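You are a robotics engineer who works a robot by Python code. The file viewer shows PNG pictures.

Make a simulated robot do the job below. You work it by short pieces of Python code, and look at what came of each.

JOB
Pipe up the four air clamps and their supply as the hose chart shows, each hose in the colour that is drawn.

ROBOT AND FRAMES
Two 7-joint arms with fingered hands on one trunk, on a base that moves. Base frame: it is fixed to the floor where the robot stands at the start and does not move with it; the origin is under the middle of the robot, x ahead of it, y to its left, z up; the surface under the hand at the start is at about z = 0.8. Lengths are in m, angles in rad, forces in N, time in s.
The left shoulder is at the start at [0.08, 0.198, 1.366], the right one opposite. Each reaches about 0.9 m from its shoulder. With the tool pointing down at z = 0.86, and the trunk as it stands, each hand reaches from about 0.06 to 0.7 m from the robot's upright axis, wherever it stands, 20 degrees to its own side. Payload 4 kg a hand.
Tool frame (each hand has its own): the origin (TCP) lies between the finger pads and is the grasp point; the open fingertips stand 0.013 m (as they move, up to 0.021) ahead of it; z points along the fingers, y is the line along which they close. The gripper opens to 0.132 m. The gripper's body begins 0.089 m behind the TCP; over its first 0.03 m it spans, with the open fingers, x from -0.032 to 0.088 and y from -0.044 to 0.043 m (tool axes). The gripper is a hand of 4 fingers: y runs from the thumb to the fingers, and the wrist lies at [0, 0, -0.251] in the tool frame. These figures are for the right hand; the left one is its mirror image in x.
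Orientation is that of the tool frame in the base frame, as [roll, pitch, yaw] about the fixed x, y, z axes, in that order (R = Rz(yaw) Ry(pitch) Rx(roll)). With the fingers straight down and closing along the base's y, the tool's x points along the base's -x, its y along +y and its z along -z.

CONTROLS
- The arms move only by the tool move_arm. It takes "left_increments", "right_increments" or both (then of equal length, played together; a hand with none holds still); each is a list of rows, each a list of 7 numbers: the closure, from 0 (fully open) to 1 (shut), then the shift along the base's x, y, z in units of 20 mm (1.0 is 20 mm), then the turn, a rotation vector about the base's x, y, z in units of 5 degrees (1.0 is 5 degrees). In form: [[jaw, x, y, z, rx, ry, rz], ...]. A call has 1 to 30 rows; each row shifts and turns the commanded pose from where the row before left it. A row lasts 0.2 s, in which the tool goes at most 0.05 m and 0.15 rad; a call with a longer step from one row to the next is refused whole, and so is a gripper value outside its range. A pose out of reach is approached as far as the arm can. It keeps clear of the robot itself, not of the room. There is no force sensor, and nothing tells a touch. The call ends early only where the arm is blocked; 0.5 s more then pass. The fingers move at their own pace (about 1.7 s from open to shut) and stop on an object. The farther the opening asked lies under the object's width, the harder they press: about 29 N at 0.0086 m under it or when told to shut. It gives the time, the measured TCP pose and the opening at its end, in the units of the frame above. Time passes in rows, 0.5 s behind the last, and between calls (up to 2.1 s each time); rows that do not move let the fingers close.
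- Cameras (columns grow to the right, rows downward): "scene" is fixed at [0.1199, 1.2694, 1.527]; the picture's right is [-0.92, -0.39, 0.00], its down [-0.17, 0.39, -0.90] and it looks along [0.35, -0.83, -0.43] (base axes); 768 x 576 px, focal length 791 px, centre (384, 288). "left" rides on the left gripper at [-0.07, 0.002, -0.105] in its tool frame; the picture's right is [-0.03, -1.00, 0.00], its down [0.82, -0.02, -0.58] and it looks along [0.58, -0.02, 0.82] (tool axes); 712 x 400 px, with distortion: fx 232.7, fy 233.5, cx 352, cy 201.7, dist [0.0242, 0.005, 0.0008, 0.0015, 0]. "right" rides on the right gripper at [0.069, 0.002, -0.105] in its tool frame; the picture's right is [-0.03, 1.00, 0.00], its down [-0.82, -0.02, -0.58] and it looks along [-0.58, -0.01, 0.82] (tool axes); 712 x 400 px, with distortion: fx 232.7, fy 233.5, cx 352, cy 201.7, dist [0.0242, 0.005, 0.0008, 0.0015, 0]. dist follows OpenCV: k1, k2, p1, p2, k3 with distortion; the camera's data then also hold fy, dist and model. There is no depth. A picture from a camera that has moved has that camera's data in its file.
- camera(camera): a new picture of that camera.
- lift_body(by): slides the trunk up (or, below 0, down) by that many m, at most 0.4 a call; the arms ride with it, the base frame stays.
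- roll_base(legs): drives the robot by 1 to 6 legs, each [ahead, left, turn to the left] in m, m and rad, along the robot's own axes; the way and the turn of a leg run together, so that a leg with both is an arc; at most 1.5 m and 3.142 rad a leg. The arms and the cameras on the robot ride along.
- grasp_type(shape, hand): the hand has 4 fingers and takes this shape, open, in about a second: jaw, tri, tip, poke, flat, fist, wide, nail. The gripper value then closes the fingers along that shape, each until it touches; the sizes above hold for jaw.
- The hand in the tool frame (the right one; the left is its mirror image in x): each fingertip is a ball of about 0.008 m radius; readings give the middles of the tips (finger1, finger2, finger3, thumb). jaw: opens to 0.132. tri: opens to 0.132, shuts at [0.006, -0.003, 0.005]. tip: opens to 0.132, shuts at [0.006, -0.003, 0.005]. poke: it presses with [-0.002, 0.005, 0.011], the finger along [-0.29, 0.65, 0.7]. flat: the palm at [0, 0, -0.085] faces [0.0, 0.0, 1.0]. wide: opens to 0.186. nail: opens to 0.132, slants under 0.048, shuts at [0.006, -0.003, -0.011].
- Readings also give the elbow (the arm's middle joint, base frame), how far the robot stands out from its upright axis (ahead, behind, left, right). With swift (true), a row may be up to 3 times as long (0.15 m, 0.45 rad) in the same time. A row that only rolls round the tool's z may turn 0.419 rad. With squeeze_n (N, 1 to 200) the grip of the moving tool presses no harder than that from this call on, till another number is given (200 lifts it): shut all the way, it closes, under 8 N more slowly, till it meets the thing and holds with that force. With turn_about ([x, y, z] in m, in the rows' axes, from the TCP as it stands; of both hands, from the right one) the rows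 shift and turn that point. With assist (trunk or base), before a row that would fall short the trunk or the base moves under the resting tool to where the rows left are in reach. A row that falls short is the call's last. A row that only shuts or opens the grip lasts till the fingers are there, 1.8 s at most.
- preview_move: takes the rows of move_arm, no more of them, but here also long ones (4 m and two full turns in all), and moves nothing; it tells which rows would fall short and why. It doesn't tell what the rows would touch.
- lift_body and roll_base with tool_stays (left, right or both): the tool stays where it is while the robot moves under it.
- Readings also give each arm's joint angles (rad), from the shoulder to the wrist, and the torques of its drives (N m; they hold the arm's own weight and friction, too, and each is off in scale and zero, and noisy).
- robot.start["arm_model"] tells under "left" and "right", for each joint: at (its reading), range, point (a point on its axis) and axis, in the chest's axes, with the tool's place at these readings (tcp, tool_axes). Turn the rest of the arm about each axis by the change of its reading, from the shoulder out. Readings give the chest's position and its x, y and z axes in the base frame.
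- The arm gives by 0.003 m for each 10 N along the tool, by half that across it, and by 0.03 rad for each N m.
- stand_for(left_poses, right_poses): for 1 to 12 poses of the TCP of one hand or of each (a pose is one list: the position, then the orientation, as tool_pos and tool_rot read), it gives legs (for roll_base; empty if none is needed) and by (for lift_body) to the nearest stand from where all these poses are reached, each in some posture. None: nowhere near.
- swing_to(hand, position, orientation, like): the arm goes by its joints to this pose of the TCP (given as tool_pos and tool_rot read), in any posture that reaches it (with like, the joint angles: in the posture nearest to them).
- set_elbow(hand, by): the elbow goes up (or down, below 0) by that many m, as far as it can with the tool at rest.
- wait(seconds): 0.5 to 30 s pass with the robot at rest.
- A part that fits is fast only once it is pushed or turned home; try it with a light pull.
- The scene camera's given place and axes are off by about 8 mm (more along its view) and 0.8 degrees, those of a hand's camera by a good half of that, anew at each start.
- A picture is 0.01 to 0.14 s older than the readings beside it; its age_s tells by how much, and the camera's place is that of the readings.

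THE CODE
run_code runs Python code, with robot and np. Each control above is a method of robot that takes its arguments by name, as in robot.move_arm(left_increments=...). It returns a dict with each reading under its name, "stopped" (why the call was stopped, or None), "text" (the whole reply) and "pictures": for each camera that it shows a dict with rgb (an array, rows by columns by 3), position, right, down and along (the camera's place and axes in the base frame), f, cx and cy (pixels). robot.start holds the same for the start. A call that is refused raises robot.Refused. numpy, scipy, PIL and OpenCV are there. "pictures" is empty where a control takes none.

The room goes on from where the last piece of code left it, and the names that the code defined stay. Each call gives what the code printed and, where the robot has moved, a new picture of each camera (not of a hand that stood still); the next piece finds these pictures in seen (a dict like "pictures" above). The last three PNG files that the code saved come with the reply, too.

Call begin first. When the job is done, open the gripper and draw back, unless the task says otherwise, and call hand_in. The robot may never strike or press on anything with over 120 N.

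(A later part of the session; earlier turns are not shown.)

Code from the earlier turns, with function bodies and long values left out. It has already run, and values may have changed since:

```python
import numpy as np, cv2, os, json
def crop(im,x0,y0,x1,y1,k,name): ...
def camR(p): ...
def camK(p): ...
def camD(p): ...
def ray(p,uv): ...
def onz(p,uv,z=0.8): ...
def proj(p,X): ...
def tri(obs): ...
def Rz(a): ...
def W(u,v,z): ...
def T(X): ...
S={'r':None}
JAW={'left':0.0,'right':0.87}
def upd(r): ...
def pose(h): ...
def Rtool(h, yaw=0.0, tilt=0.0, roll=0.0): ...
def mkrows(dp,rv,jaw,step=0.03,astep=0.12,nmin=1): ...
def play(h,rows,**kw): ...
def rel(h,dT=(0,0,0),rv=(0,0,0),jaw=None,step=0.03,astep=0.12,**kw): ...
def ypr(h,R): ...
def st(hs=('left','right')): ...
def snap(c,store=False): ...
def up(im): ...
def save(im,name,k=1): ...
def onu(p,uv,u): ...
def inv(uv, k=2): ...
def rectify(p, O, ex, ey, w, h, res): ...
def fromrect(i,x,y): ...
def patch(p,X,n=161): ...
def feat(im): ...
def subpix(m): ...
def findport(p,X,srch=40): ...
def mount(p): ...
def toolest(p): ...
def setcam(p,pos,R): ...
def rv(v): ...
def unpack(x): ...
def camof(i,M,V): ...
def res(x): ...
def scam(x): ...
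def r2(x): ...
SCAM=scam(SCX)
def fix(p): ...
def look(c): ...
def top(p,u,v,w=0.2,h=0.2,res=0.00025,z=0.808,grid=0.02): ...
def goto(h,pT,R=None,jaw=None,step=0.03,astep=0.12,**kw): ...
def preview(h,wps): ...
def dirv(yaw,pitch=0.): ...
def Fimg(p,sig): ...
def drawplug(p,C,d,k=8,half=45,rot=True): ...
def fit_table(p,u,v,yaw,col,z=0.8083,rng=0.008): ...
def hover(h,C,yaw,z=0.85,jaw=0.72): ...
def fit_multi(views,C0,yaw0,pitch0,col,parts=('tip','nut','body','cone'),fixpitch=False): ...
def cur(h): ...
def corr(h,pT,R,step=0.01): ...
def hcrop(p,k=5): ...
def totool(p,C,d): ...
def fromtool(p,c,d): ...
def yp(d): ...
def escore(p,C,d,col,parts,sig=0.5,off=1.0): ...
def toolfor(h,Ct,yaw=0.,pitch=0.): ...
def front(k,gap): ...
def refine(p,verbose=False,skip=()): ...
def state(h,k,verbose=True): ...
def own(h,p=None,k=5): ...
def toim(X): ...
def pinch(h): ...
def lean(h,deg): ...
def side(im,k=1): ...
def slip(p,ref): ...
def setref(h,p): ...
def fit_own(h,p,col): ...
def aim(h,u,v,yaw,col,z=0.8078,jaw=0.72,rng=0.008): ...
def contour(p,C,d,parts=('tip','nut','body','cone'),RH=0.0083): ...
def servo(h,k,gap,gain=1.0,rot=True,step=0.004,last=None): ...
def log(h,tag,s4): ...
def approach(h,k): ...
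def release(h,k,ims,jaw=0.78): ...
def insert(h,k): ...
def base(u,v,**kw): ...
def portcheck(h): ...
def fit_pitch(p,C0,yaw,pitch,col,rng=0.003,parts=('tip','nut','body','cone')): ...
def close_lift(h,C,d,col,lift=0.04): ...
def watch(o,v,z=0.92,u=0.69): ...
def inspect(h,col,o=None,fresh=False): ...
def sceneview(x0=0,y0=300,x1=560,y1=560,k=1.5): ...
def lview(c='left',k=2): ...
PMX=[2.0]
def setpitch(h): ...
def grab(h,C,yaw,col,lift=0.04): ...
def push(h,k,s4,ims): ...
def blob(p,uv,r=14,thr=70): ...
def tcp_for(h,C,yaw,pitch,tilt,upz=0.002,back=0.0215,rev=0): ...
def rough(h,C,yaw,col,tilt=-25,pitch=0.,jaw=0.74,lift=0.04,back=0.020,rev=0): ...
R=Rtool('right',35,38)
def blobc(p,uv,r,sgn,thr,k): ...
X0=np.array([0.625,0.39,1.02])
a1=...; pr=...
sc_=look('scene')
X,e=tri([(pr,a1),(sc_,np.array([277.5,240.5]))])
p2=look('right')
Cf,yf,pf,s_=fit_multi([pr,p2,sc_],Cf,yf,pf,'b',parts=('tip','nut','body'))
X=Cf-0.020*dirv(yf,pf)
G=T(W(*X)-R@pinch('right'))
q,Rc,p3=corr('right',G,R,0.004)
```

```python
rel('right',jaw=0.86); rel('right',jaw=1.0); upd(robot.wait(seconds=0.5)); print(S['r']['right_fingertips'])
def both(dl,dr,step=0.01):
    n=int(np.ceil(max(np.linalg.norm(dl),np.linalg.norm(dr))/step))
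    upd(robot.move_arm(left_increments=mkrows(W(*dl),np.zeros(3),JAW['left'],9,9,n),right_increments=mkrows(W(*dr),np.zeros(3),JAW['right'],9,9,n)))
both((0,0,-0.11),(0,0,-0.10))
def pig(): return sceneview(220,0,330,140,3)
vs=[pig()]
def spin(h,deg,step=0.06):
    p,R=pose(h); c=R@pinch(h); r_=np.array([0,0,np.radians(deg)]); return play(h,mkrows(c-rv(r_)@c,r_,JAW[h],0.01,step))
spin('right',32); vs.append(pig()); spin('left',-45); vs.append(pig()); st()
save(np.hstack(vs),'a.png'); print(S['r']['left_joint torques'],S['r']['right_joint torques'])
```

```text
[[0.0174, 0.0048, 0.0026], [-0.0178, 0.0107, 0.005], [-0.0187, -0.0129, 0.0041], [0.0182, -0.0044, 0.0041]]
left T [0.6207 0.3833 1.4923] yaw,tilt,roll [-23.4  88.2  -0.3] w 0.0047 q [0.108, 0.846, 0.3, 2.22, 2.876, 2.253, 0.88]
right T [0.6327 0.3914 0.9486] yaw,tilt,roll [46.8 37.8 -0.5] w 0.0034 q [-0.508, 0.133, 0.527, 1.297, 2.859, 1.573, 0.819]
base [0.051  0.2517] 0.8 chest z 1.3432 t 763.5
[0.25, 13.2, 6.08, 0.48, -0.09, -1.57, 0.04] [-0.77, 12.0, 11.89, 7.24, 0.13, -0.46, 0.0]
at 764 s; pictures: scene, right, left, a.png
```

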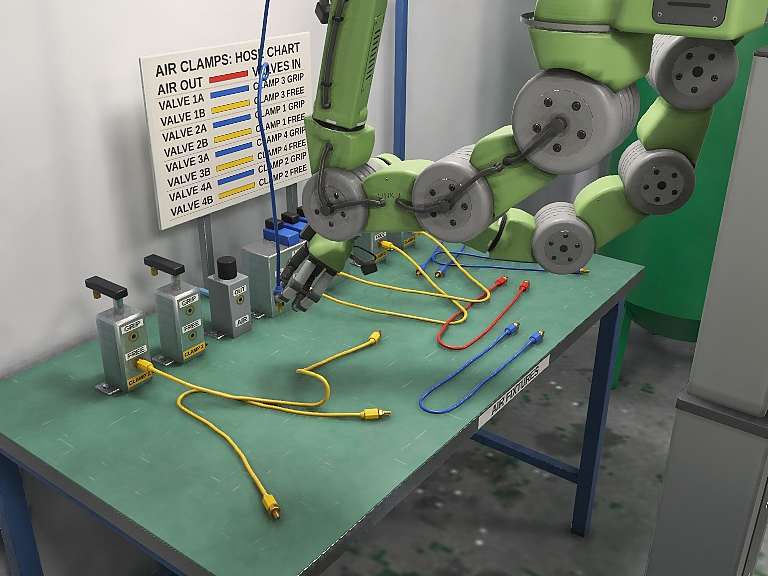

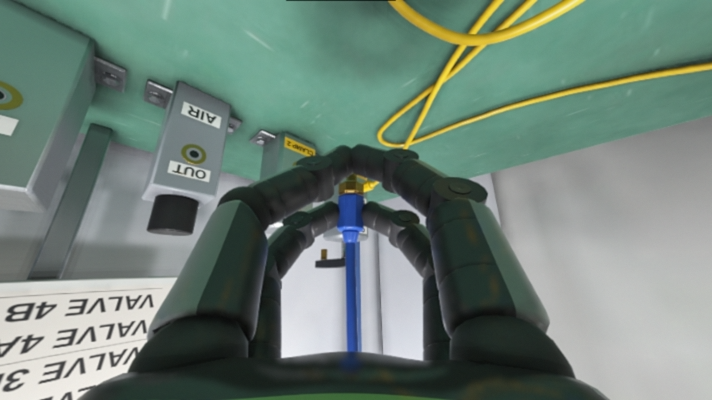

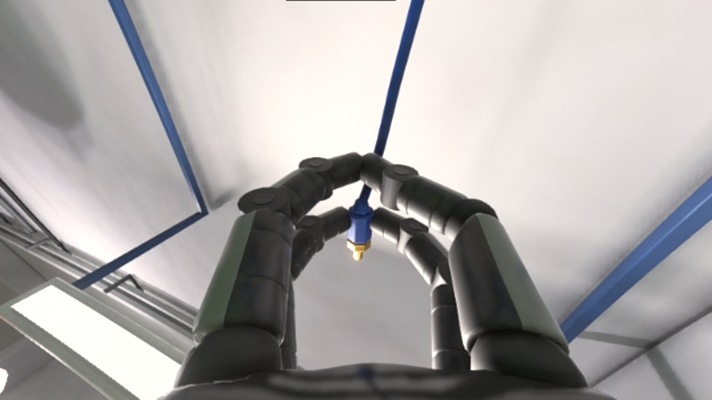

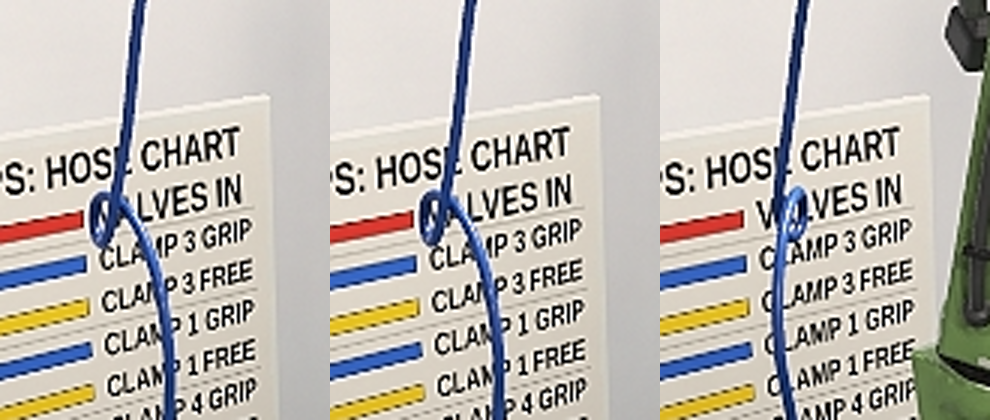

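```python
spin('left',12)
t0=np.array(S['r']['left_joint torques']); vs=[pig()]
for i in range(7):
    rel('right',(0,0,-0.01),step=0.004); upd(robot.wait(seconds=0.5)); dt=np.array(S['r']['left_joint torques'])-t0; print(dt.round(2),T(pose('right')[0])[2]); vs.append(pig())
    if dt[1]>2.4 or abs(dt[5])>1.3: break
save(np.hstack([vs[0],vs[len(vs)//2],vs[-2],vs[-1]]),'a.png')
```

```text
[-0.25 -0.15  0.02  0.38  0.05 -0.14  0.06] 0.9378
[-0.36  0.02 -0.16  0.28  0.03 -0.22  0.08] 0.9273
[-0.38  0.11  0.01  0.3   0.01 -0.31  0.07] 0.9189
[-0.29  0.09  0.08  0.32  0.02 -0.24  0.07] 0.9189
[-0.44  0.05 -0.13  0.27  0.02 -0.22  0.06] 0.9189
[-0.36  0.09  0.2   0.33  0.04 -0.19  0.05] 0.9189
[-0.29  0.08 -0.04  0.27  0.03 -0.26  0.05] 0.9189
at 774 s; pictures: scene, right, left, a.png
```

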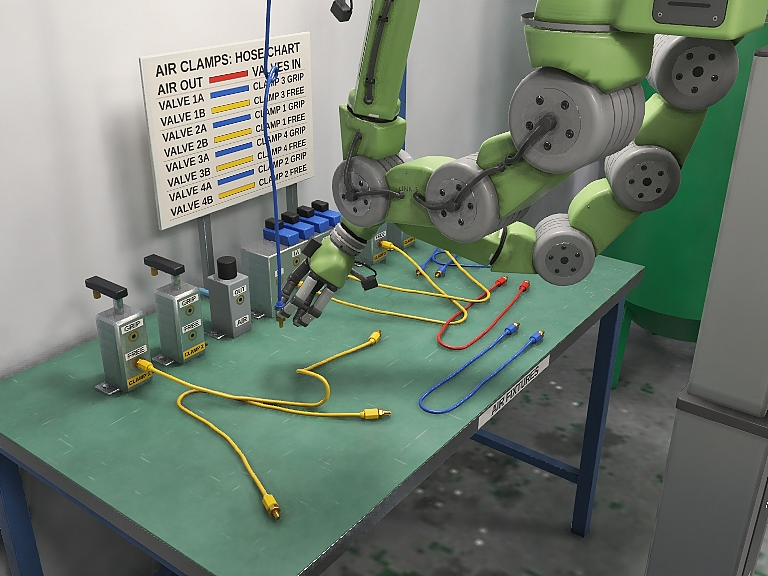

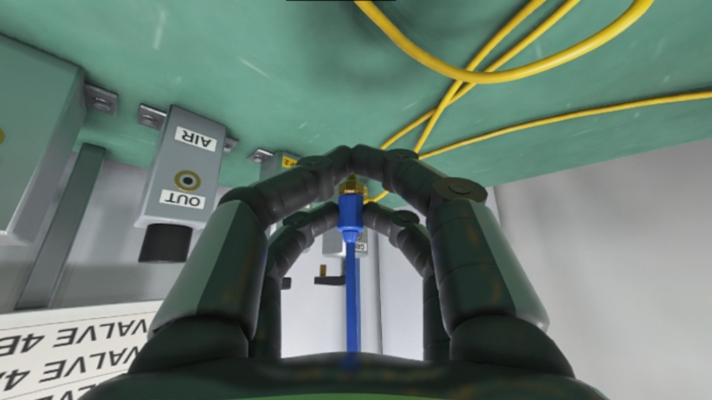

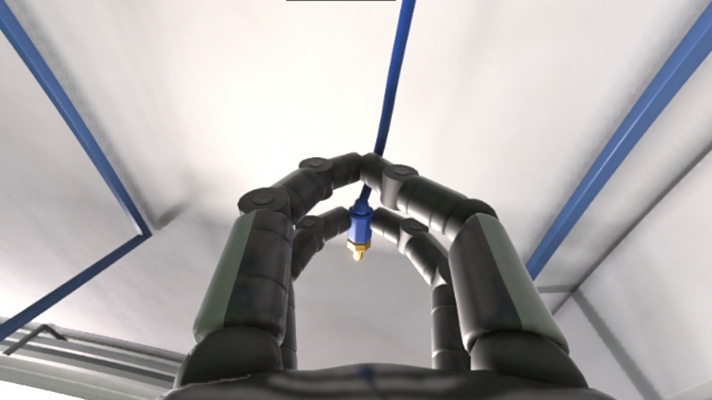

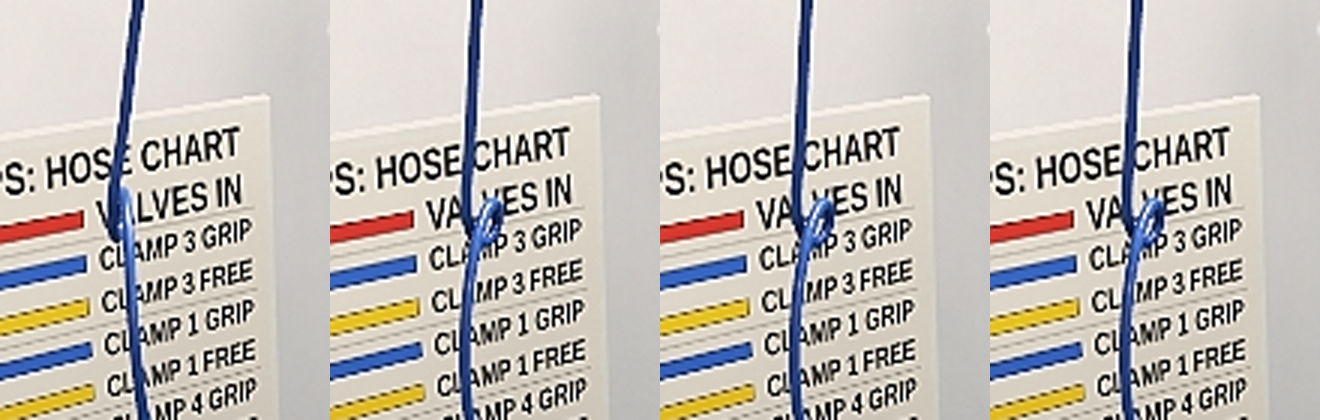

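```python
vs=[]
for i in range(8):
    rel('left',(0,0,0.01),step=0.004); upd(robot.wait(seconds=0.5)); dt=np.array(S['r']['left_joint torques'])-t0; print(dt.round(2),T(pose('left')[0])[2],S['r']['right_joint torques'][1:4]); vs.append(pig())
    if abs(dt[5])>1.3: break
save(np.hstack([vs[0],vs[len(vs)//2],vs[max(0,len(vs)-2)],vs[-1]]),'a.png')
```

```text
[-0.31  0.07  0.06  0.35  0.01 -0.3   0.06] 1.5032 [12.21, 10.44, 6.73]
[-0.37  0.33 -0.04  0.35 -0.01 -0.33  0.05] 1.5116 [12.16, 10.29, 6.56]
[-0.34  0.68  0.04  0.32  0.03 -0.37  0.04] 1.5216 [11.97, 10.16, 6.4]
[-0.34  0.54  0.08  0.3   0.02 -0.43  0.08] 1.5322 [11.84, 9.98, 6.31]
[-0.36  0.95  0.19  0.19  0.03 -0.41  0.06] 1.5395 [11.84, 9.87, 6.29]
[-0.3   0.88  0.22  0.16  0.03 -0.45  0.03] 1.5521 [11.68, 9.71, 6.11]
[-0.31  1.25  0.25  0.29  0.01 -0.49  0.06] 1.5609 [11.48, 9.48, 5.97]
[-0.36  2.    0.29  0.45  0.04 -0.69  0.07] 1.5716 [11.06, 9.11, 5.6]
at 786 s; pictures: scene, left, a.png
```

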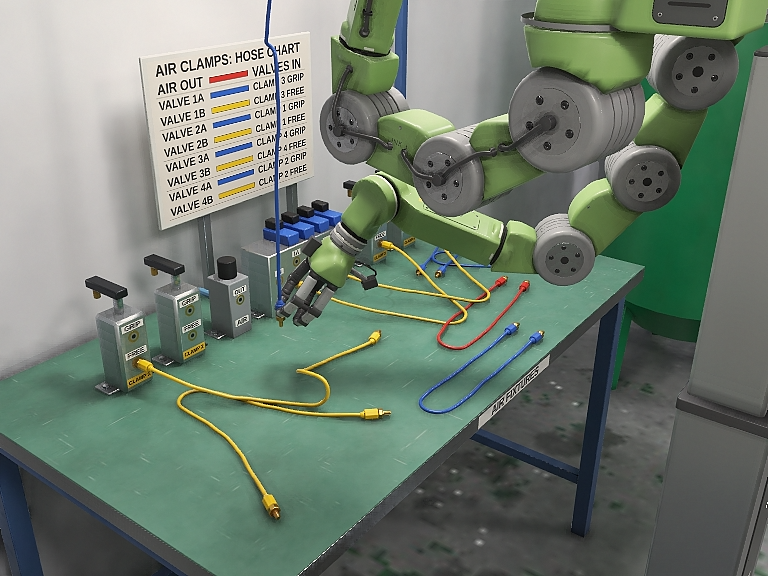

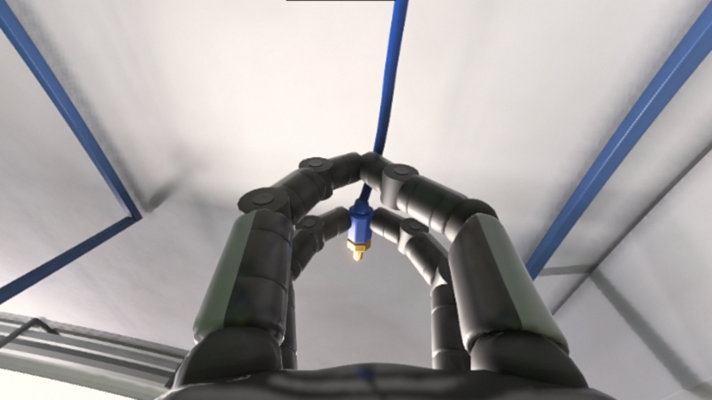

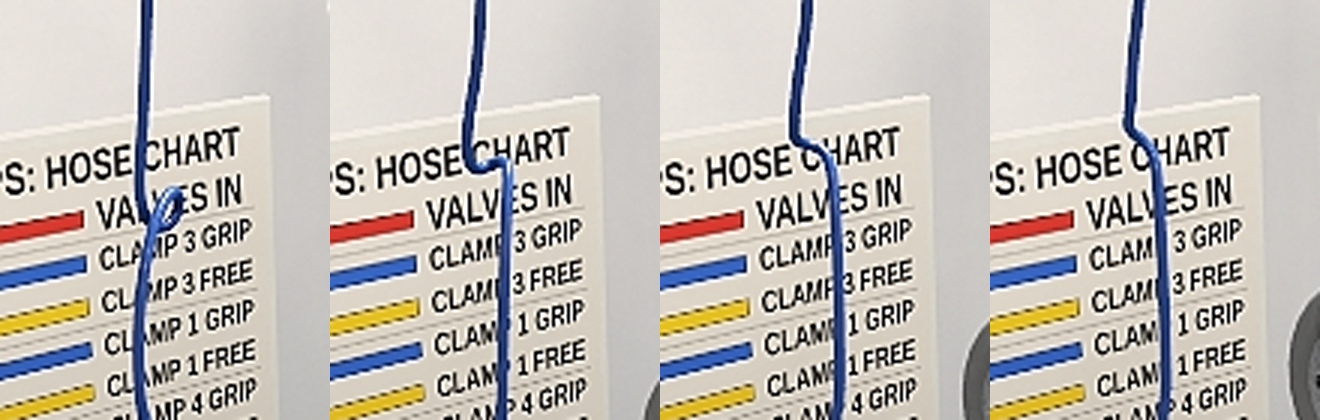

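```python
vs=[]
for i in range(6):
    rel('left',(0,0,0.005),step=0.003); upd(robot.wait(seconds=0.5)); dt=np.array(S['r']['left_joint torques'])-t0; print(dt.round(2),S['r']['right_joint torques'][1:4])
    if abs(dt[5])>1.5: break
vs.append(pig()); upd(robot.wait(seconds=2.0))
rel('left',(0,0,-0.04),step=0.006); upd(robot.wait(seconds=1.0)); vs.append(pig())
save(np.hstack(vs),'a.png')
```

```text
[-0.23  1.98  0.46  0.48  0.   -0.72  0.03] [10.58, 8.76, 5.45]
[-0.39  2.87  1.05  0.62  0.04 -0.95  0.02] [9.74, 8.05, 4.85]
[-0.44  3.65  1.49  1.01  0.01 -1.4   0.01] [8.62, 6.98, 3.88]
[-0.41  4.99  2.3   1.32 -0.08 -1.9  -0.02] [6.89, 5.45, 2.82]
at 796 s; pictures: scene, left, a.png
```

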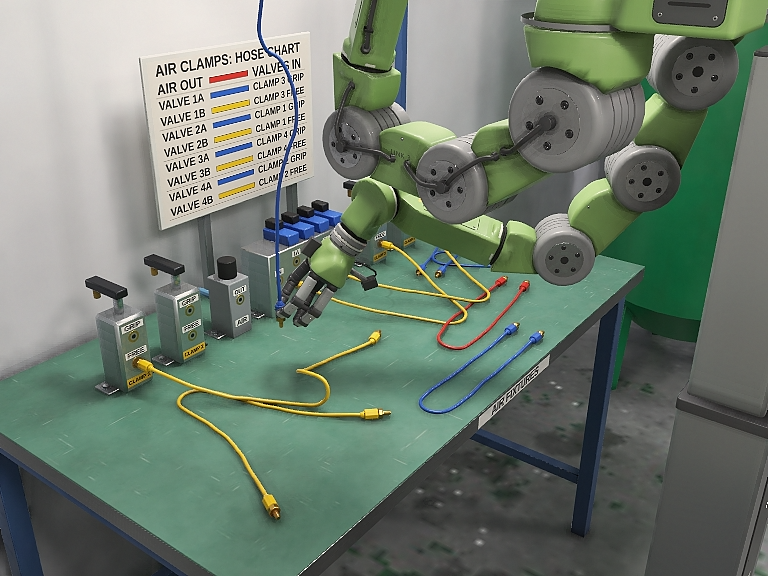

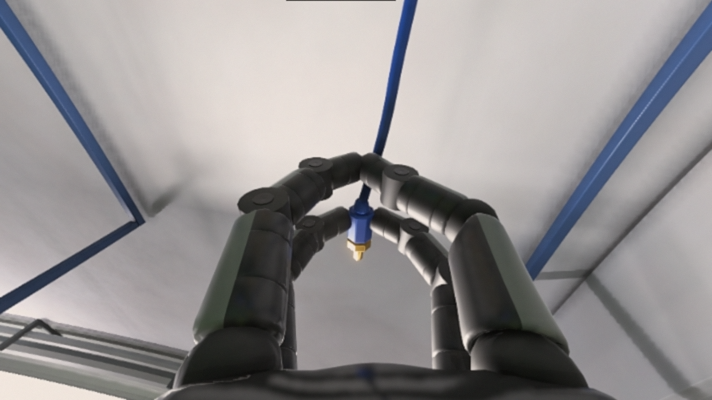

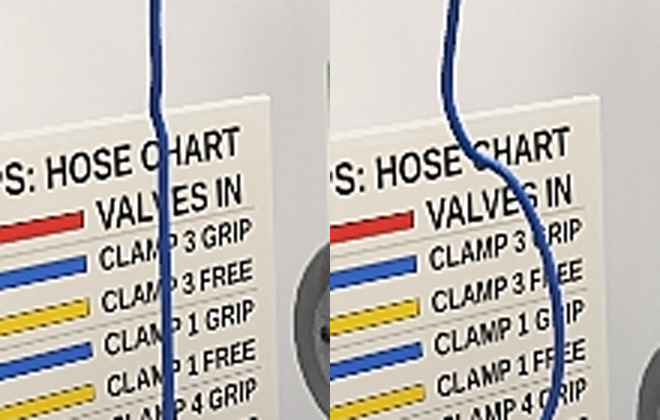

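```python
rel('left',(0,0,0.028),step=0.006); rel('right',jaw=0.5); upd(robot.wait(seconds=1.0))
rel('right',(-0.04,-0.05,0.02),step=0.012)
assert goto('right',(0.52,0.10,0.96),Rtool('right',10,5),step=0.025)
assert goto('left',(0.58,0.50,1.57),Rtool('left',25,88),step=0.008,astep=0.05)
base(0.02,0.42,tool_stays='left')
assert goto('left',(0.48,0.72,1.56),Rtool('left',35,88),step=0.008,astep=0.05)
upd(robot.wait(seconds=4.0)); st()
```

```text
base [0.0209 0.4201] 0.4
left T [0.4806 0.7235 1.5588] yaw,tilt,roll [34.9 87.8 -0.2] w 0.0047 q [-0.222, 0.712, 0.908, 1.97, 1.311, 2.449, 0.288]
right T [0.4892 0.2646 0.9586] yaw,tilt,roll [9.9 5.  0.1] w 0.066 q [-0.098, -0.223, 0.827, 1.524, 1.93, 2.78, 0.286]
base [0.0209 0.42  ] 0.4 chest z 1.3613 t 825.6
at 826 s; pictures: scene, right, left
```

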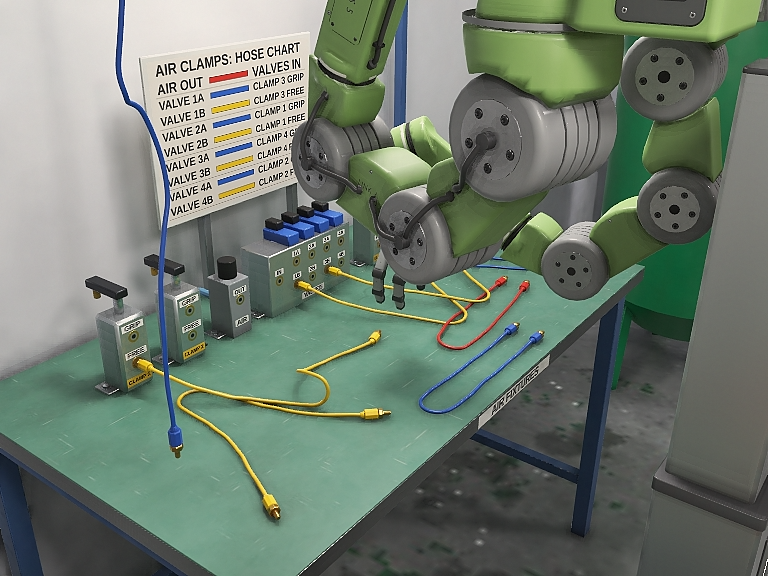

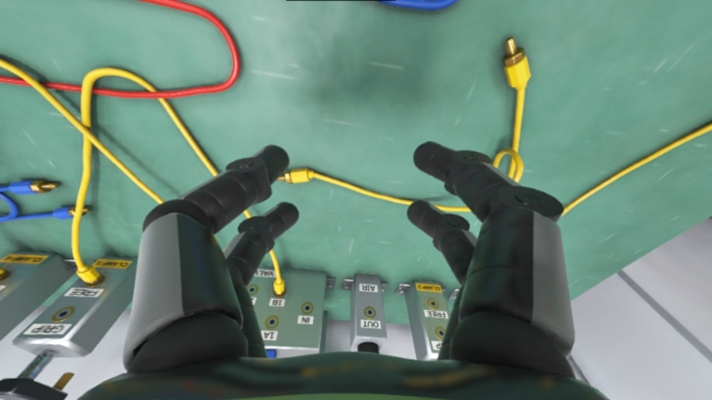

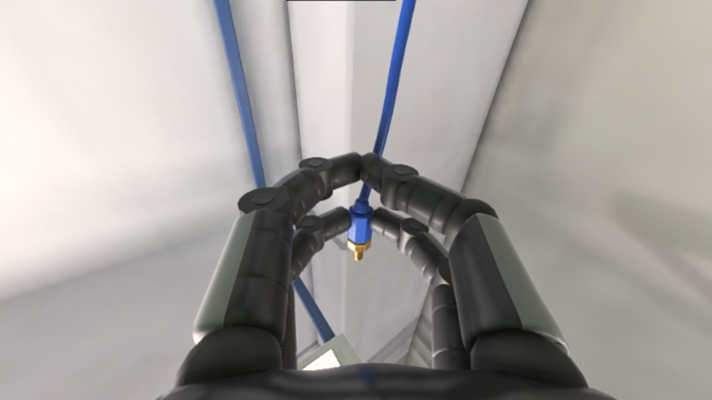

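```python
Xt=T(onz(SCAM,(175.5,437),0.905)); print(Xt); off=Xt[:2]-T(pose('left')[0])[:2]
u0,v0=0.47-off[0],0.735-off[1]; print(u0,v0)
wp=[((u0,v0,1.50),Rtool('left',35,88)),((u0+0.01,v0,1.475),Rtool('left',35,88)),((u0+0.08,v0,1.41),Rtool('left',35,85)),((0.66,0.735,1.30),Rtool('left',30,75)),((0.76,0.73,1.16),Rtool('left',25,55))]
preview('left',wp); vs=[]
for i,(pT,R) in enumerate(wp):
    assert goto('left',pT,R,step=0.008,astep=0.05)
    if i==0: upd(robot.wait(seconds=2.0))
    if i>1: vs.append(sceneview(0,250,300,550,1.5))
save(np.hstack(vs),'a.png')
```

```text
[0.5243 0.7319 0.905 ]
0.42634960014296264 0.7266237491876274
7 every row is in reach
left fingertips at the last pose, as now bent (base frame): [[0.914, 0.507, 1.142], [0.935, 0.505, 1.171], [0.931, 0.528, 1.172], [0.911, 0.515, 1.142]]
at 847 s; pictures: scene, left, a.png
```

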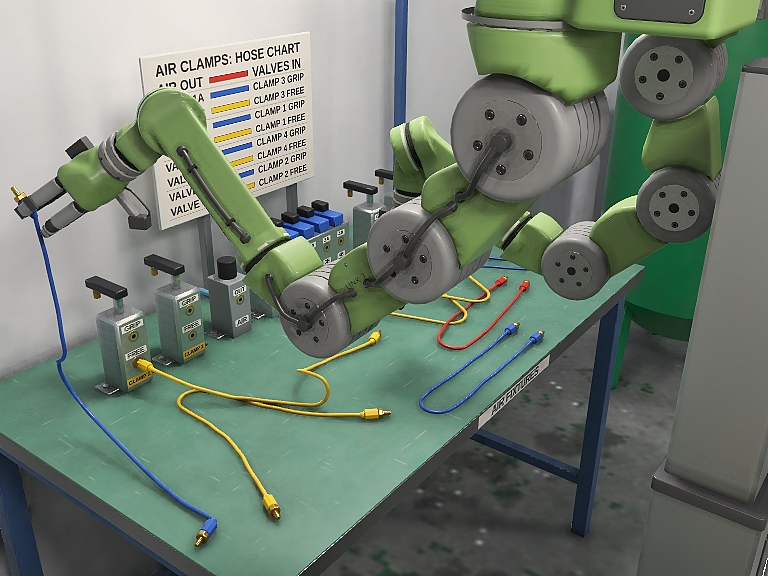

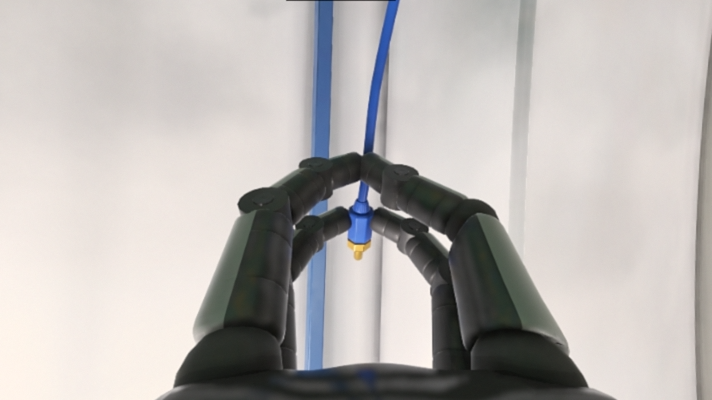

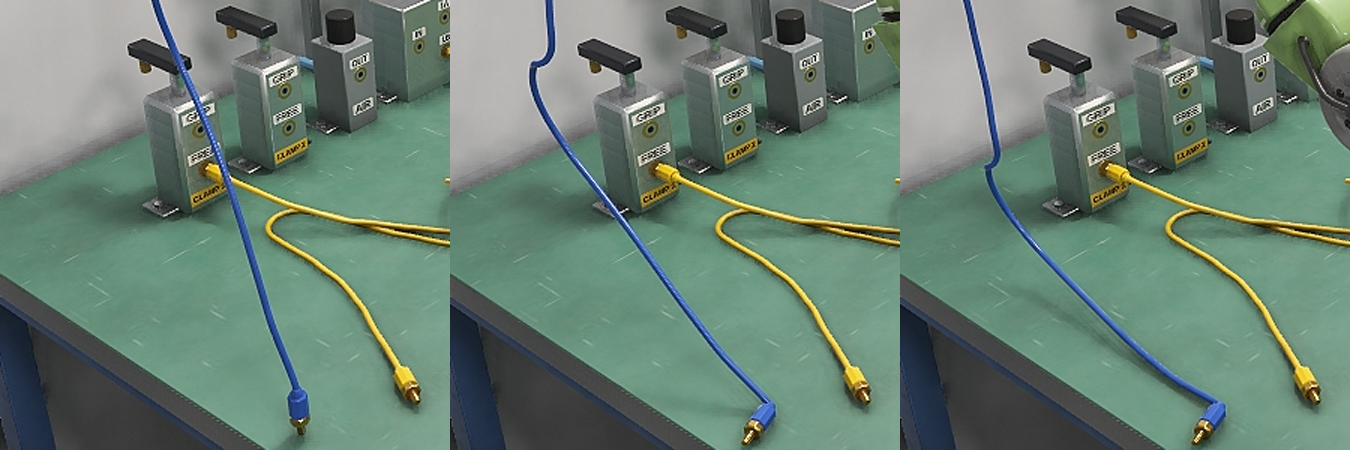

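```python
base(0.167,0.42,tool_stays='left')
for pT,R in [((0.83,0.72,1.06),Rtool('left',15,35)),((0.80,0.71,0.98),Rtool('left',5,15)),((0.70,0.66,0.94),Rtool('left',0,0)),((0.65,0.64,0.93),Rtool('left',0,0))]:
    assert goto('left',pT,R,step=0.01,astep=0.06)
watch('right',0.64,0.935,0.67)
save(inspect('left','b'),'a.png'); print(S['r']['left_fingertips']); st()
```

```text
base [0.1634 0.4209] 0.5
inspect: tip change mm [ 0.6 -0.2 -0.1] yaw,pitch [0.7 1.4] -> -0.1 -0.3 score 0.41 slip [ 0.27 -1.2   0.73]
hold (array([ 0.041 , -0.0024,  0.0046]), array([1.    , 0.0025, 0.0069]))
[[-0.0184, 0.0052, 0.0041], [0.018, 0.0113, 0.0041], [0.0182, -0.0129, 0.0043], [-0.0188, -0.0042, 0.0028]]
left T [0.6501 0.6396 0.9289] yaw,tilt,roll [-0.  -0.   0.2] w 0.0047 q [0.047, 0.012, 0.504, 1.545, 1.85, 2.852, 0.232]
right T [0.6697 0.5004 0.9327] yaw,tilt,roll [89.8 15.  -0.1] w 0.0891 q [-0.461, 0.183, 0.576, 1.168, 2.567, 2.257, -0.276]
base [0.1634 0.4209] 0.5 chest z 1.3667 t 865.7
at 866 s; pictures: scene, right, left, a.png
```

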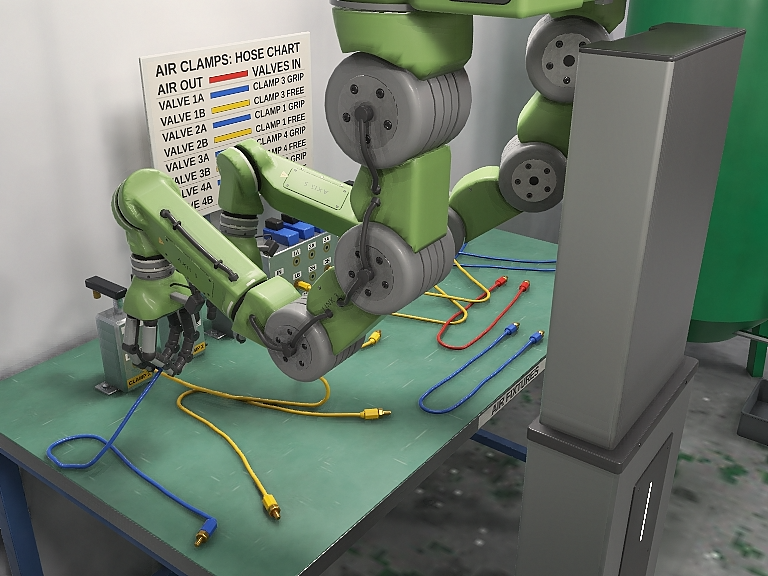

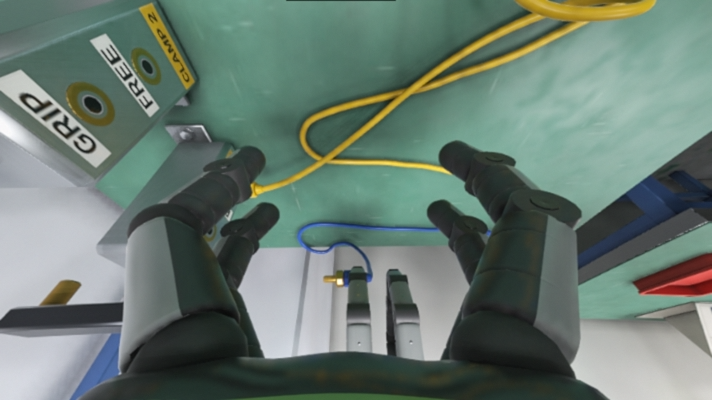

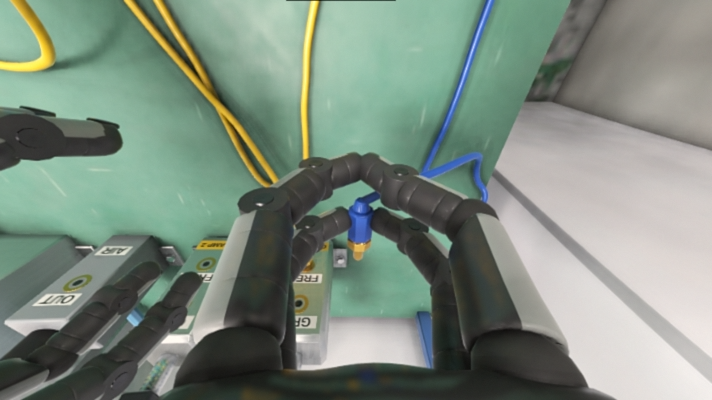

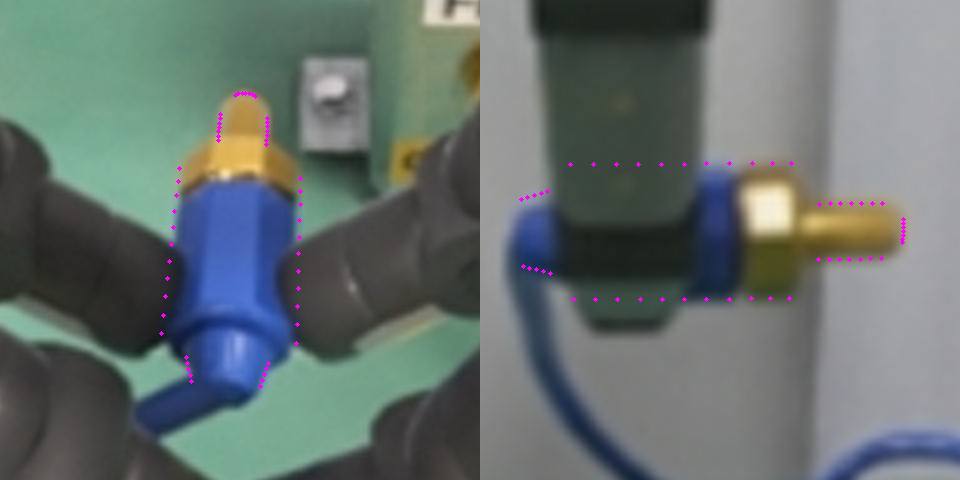

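```python
rel('right',(-0.03,-0.07,0.02))
PMX[0]=1.0
print(insert('left','C1G'))
```

```text
20     tip [-20.9   0.3   0.1] yp [-0.1  0.3] slip [0.18 0.15 0.93] tq 13.29 -0.31
0.012  tip [-11.3   1.5  -0. ] yp [-0.1  0.2] slip [0.08 0.02 0.92] tq 13.14 -0.27
0.006  tip [-6.7  0.2  0. ] yp [-0.1  0.3] slip [0.07 0.06 0.92] tq 13.49 -0.4
0.0025 tip [-3.5 -0.3  0.4] yp [-0.1  0.3] slip [0.12 0.09 0.92] tq 13.4 -0.2
c0:0.8(-0.2,0.1)s0.1 t14 | c4:3.8(-0.5,-0.4)s-0.3 t16 | c8:6.8(0.6,-0.0)s-0.6 t17 | c11:7.8(0.6,0.3)s-0.8 t18 | c14:8.8(0.3,-0.3)s-1.1 t20 | c16:9.1(0.4,-0.2)s-1.2 t21 | c18:13.5(0.0,-0.3)s-1.1 t20 | c20:13.7(-0.1,-0.1)s-1.1 t21 | pull:12.5(-0.1,1.4)s0.7 t11
depth 12.8 OK
True
at 884 s; pictures: scene, right, left, a.png
```

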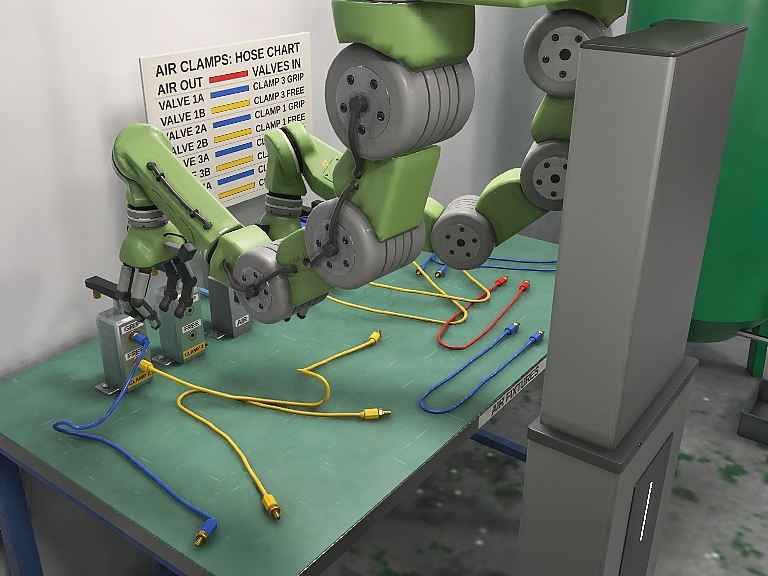

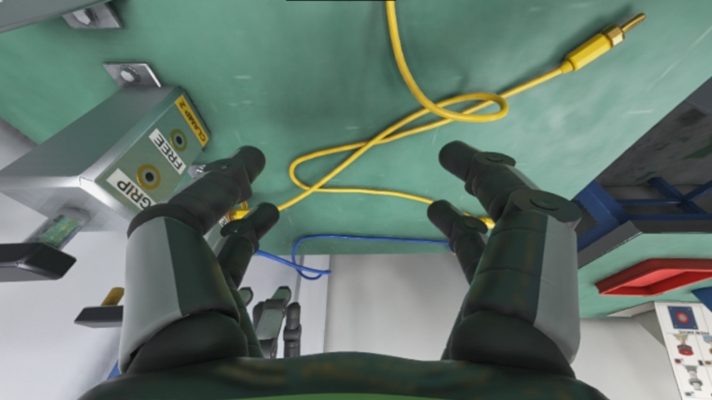

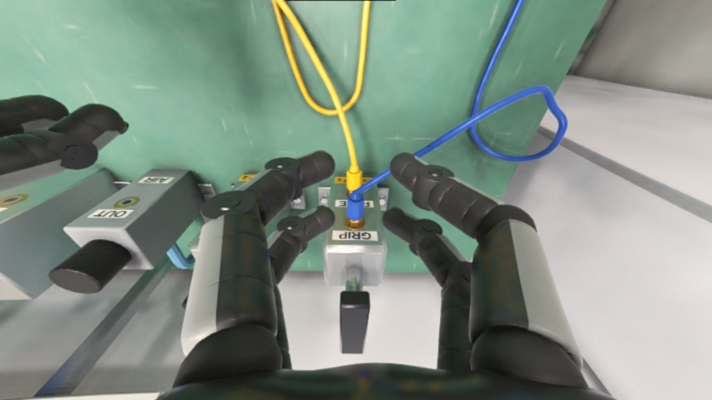

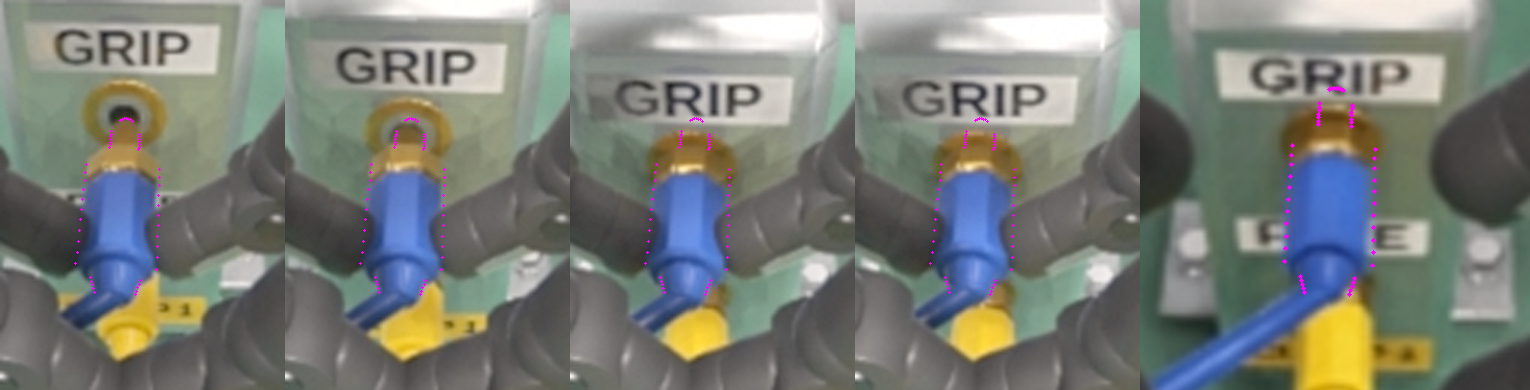

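```python
import inspect as _insp
st()
p=look('scene')
save(p['rgb'],'a.png')
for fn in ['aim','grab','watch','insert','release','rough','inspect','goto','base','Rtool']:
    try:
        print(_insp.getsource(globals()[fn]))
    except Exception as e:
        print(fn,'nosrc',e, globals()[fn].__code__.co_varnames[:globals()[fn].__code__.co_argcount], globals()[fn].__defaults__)
```

```text
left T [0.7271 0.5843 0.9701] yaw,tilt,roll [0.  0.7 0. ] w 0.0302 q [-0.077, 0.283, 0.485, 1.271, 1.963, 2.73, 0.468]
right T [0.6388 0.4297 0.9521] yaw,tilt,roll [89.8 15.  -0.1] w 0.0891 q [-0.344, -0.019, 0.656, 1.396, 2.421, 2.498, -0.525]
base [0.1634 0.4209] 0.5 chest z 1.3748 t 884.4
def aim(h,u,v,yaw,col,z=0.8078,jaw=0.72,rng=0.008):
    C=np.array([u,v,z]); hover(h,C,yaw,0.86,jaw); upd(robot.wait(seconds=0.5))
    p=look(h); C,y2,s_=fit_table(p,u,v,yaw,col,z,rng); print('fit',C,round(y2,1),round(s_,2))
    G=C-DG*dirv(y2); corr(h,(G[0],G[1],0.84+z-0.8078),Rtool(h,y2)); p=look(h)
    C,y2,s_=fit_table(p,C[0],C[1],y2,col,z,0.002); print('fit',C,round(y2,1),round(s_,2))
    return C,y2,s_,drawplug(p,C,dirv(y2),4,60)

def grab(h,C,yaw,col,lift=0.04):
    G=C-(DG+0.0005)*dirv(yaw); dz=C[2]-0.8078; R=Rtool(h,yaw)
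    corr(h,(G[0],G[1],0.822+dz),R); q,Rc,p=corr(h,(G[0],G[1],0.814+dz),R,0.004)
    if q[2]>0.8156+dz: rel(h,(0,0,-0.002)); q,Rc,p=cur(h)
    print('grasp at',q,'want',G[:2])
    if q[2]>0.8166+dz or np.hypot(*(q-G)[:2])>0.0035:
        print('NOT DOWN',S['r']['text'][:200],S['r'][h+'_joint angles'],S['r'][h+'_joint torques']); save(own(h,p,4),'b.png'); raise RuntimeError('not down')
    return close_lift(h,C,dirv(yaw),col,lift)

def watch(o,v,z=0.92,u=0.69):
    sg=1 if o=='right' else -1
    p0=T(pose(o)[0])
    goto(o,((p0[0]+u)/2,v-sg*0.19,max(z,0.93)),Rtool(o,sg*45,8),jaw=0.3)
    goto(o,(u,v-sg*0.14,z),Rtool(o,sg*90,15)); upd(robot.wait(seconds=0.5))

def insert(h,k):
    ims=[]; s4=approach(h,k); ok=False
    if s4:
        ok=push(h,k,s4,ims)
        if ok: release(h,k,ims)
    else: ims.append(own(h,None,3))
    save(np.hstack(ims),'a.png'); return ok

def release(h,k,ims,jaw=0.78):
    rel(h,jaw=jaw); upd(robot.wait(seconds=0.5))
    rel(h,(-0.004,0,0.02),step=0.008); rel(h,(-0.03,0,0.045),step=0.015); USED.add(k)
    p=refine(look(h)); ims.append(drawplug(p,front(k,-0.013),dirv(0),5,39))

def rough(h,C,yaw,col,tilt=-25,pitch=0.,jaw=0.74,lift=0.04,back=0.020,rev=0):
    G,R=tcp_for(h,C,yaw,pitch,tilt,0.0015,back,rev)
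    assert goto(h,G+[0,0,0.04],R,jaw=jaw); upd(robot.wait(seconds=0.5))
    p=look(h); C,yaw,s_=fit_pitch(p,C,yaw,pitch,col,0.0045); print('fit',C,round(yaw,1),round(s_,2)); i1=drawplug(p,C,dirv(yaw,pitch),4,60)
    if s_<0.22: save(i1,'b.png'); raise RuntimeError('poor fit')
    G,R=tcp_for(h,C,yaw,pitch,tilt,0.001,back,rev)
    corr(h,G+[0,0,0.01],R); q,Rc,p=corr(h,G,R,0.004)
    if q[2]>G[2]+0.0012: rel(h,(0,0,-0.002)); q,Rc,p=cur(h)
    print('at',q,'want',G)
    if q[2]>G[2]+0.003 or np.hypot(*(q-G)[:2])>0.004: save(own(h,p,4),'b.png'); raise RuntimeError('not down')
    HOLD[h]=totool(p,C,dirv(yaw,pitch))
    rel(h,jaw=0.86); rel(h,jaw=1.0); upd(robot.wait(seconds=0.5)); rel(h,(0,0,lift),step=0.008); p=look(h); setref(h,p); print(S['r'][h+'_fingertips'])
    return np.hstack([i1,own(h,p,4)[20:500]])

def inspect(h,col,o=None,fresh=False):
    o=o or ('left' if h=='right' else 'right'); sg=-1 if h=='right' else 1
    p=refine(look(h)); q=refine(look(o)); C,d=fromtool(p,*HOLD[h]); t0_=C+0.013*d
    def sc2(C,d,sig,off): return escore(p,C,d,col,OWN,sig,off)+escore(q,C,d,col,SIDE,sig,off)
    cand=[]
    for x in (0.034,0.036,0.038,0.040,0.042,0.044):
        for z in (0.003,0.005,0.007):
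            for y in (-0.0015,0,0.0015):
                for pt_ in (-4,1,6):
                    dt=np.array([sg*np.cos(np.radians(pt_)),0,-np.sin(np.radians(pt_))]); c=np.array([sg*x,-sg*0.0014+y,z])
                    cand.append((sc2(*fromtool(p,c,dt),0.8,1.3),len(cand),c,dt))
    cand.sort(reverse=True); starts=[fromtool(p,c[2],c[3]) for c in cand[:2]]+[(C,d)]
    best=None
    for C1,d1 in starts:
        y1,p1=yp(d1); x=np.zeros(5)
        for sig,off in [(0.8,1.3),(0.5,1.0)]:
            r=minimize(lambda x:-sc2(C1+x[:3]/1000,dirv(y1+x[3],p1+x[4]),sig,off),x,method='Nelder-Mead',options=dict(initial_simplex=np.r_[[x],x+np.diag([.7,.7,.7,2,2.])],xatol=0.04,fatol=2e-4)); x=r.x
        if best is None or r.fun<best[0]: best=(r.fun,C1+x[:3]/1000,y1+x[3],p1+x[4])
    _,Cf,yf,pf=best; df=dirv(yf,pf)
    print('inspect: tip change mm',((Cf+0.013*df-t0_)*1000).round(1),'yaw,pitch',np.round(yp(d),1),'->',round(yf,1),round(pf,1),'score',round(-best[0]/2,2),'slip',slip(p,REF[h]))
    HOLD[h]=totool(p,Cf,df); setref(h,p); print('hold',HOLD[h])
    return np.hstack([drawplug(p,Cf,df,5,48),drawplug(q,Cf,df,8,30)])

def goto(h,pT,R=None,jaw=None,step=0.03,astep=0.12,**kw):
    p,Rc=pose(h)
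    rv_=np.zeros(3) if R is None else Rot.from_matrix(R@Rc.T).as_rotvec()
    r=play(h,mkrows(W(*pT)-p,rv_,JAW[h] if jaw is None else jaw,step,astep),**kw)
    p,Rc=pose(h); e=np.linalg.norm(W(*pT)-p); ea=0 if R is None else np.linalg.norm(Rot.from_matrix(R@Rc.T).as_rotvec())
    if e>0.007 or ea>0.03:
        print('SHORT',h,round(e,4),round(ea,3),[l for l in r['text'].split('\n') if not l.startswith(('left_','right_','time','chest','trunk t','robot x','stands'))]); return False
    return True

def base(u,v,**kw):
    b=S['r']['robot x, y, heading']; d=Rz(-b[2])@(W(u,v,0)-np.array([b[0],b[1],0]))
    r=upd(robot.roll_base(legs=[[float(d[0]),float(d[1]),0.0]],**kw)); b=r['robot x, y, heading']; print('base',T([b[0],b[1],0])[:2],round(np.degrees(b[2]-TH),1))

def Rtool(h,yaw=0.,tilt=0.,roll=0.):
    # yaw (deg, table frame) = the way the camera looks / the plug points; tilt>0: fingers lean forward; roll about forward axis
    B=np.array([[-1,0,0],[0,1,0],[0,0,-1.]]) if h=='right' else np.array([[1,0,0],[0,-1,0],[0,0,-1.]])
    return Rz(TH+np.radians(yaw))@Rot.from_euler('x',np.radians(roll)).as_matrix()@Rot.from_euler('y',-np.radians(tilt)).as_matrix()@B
at 884 s; pictures: a.png
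```

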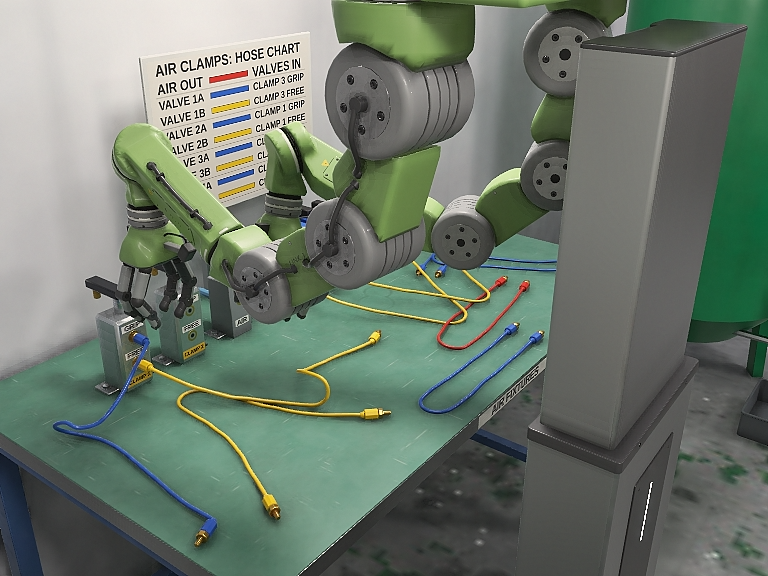

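```python
goto('left',(0.64,0.60,0.98),Rtool('left',0,10),jaw=0.72)
goto('right',(0.62,0.30,0.98),Rtool('right',20,12),jaw=0.72)
base(0.14,0.20)
goto('left',(0.58,0.30,0.96),Rtool('left',-30,0))
upd(robot.wait(seconds=0.5))
pl=look('left'); pr=look('right')
save(top(pl,0.58,0.25,0.6,0.5,0.0006,grid=0.05),'a.png')
save(top(pr,0.60,0.05,0.6,0.45,0.0006,grid=0.05),'b.png')
st()
```

```text
base [0.1438 0.1963] -0.1
left T [0.5811 0.3034 0.9588] yaw,tilt,roll [-29.9   0.1   0.3] w 0.0377 q [-0.257, -0.33, 1.002, 1.33, 2.025, 2.662, 0.185]
right T [0.5975 0.0775 0.9815] yaw,tilt,roll [20.  12.   0.4] w 0.0373 q [-0.171, -0.133, 0.459, 1.899, 2.025, 2.716, 0.258]
base [0.1439 0.1964] -0.1 chest z 1.3857 t 894.2
at 894 s; pictures: scene, right, left, a.png, b.png
```

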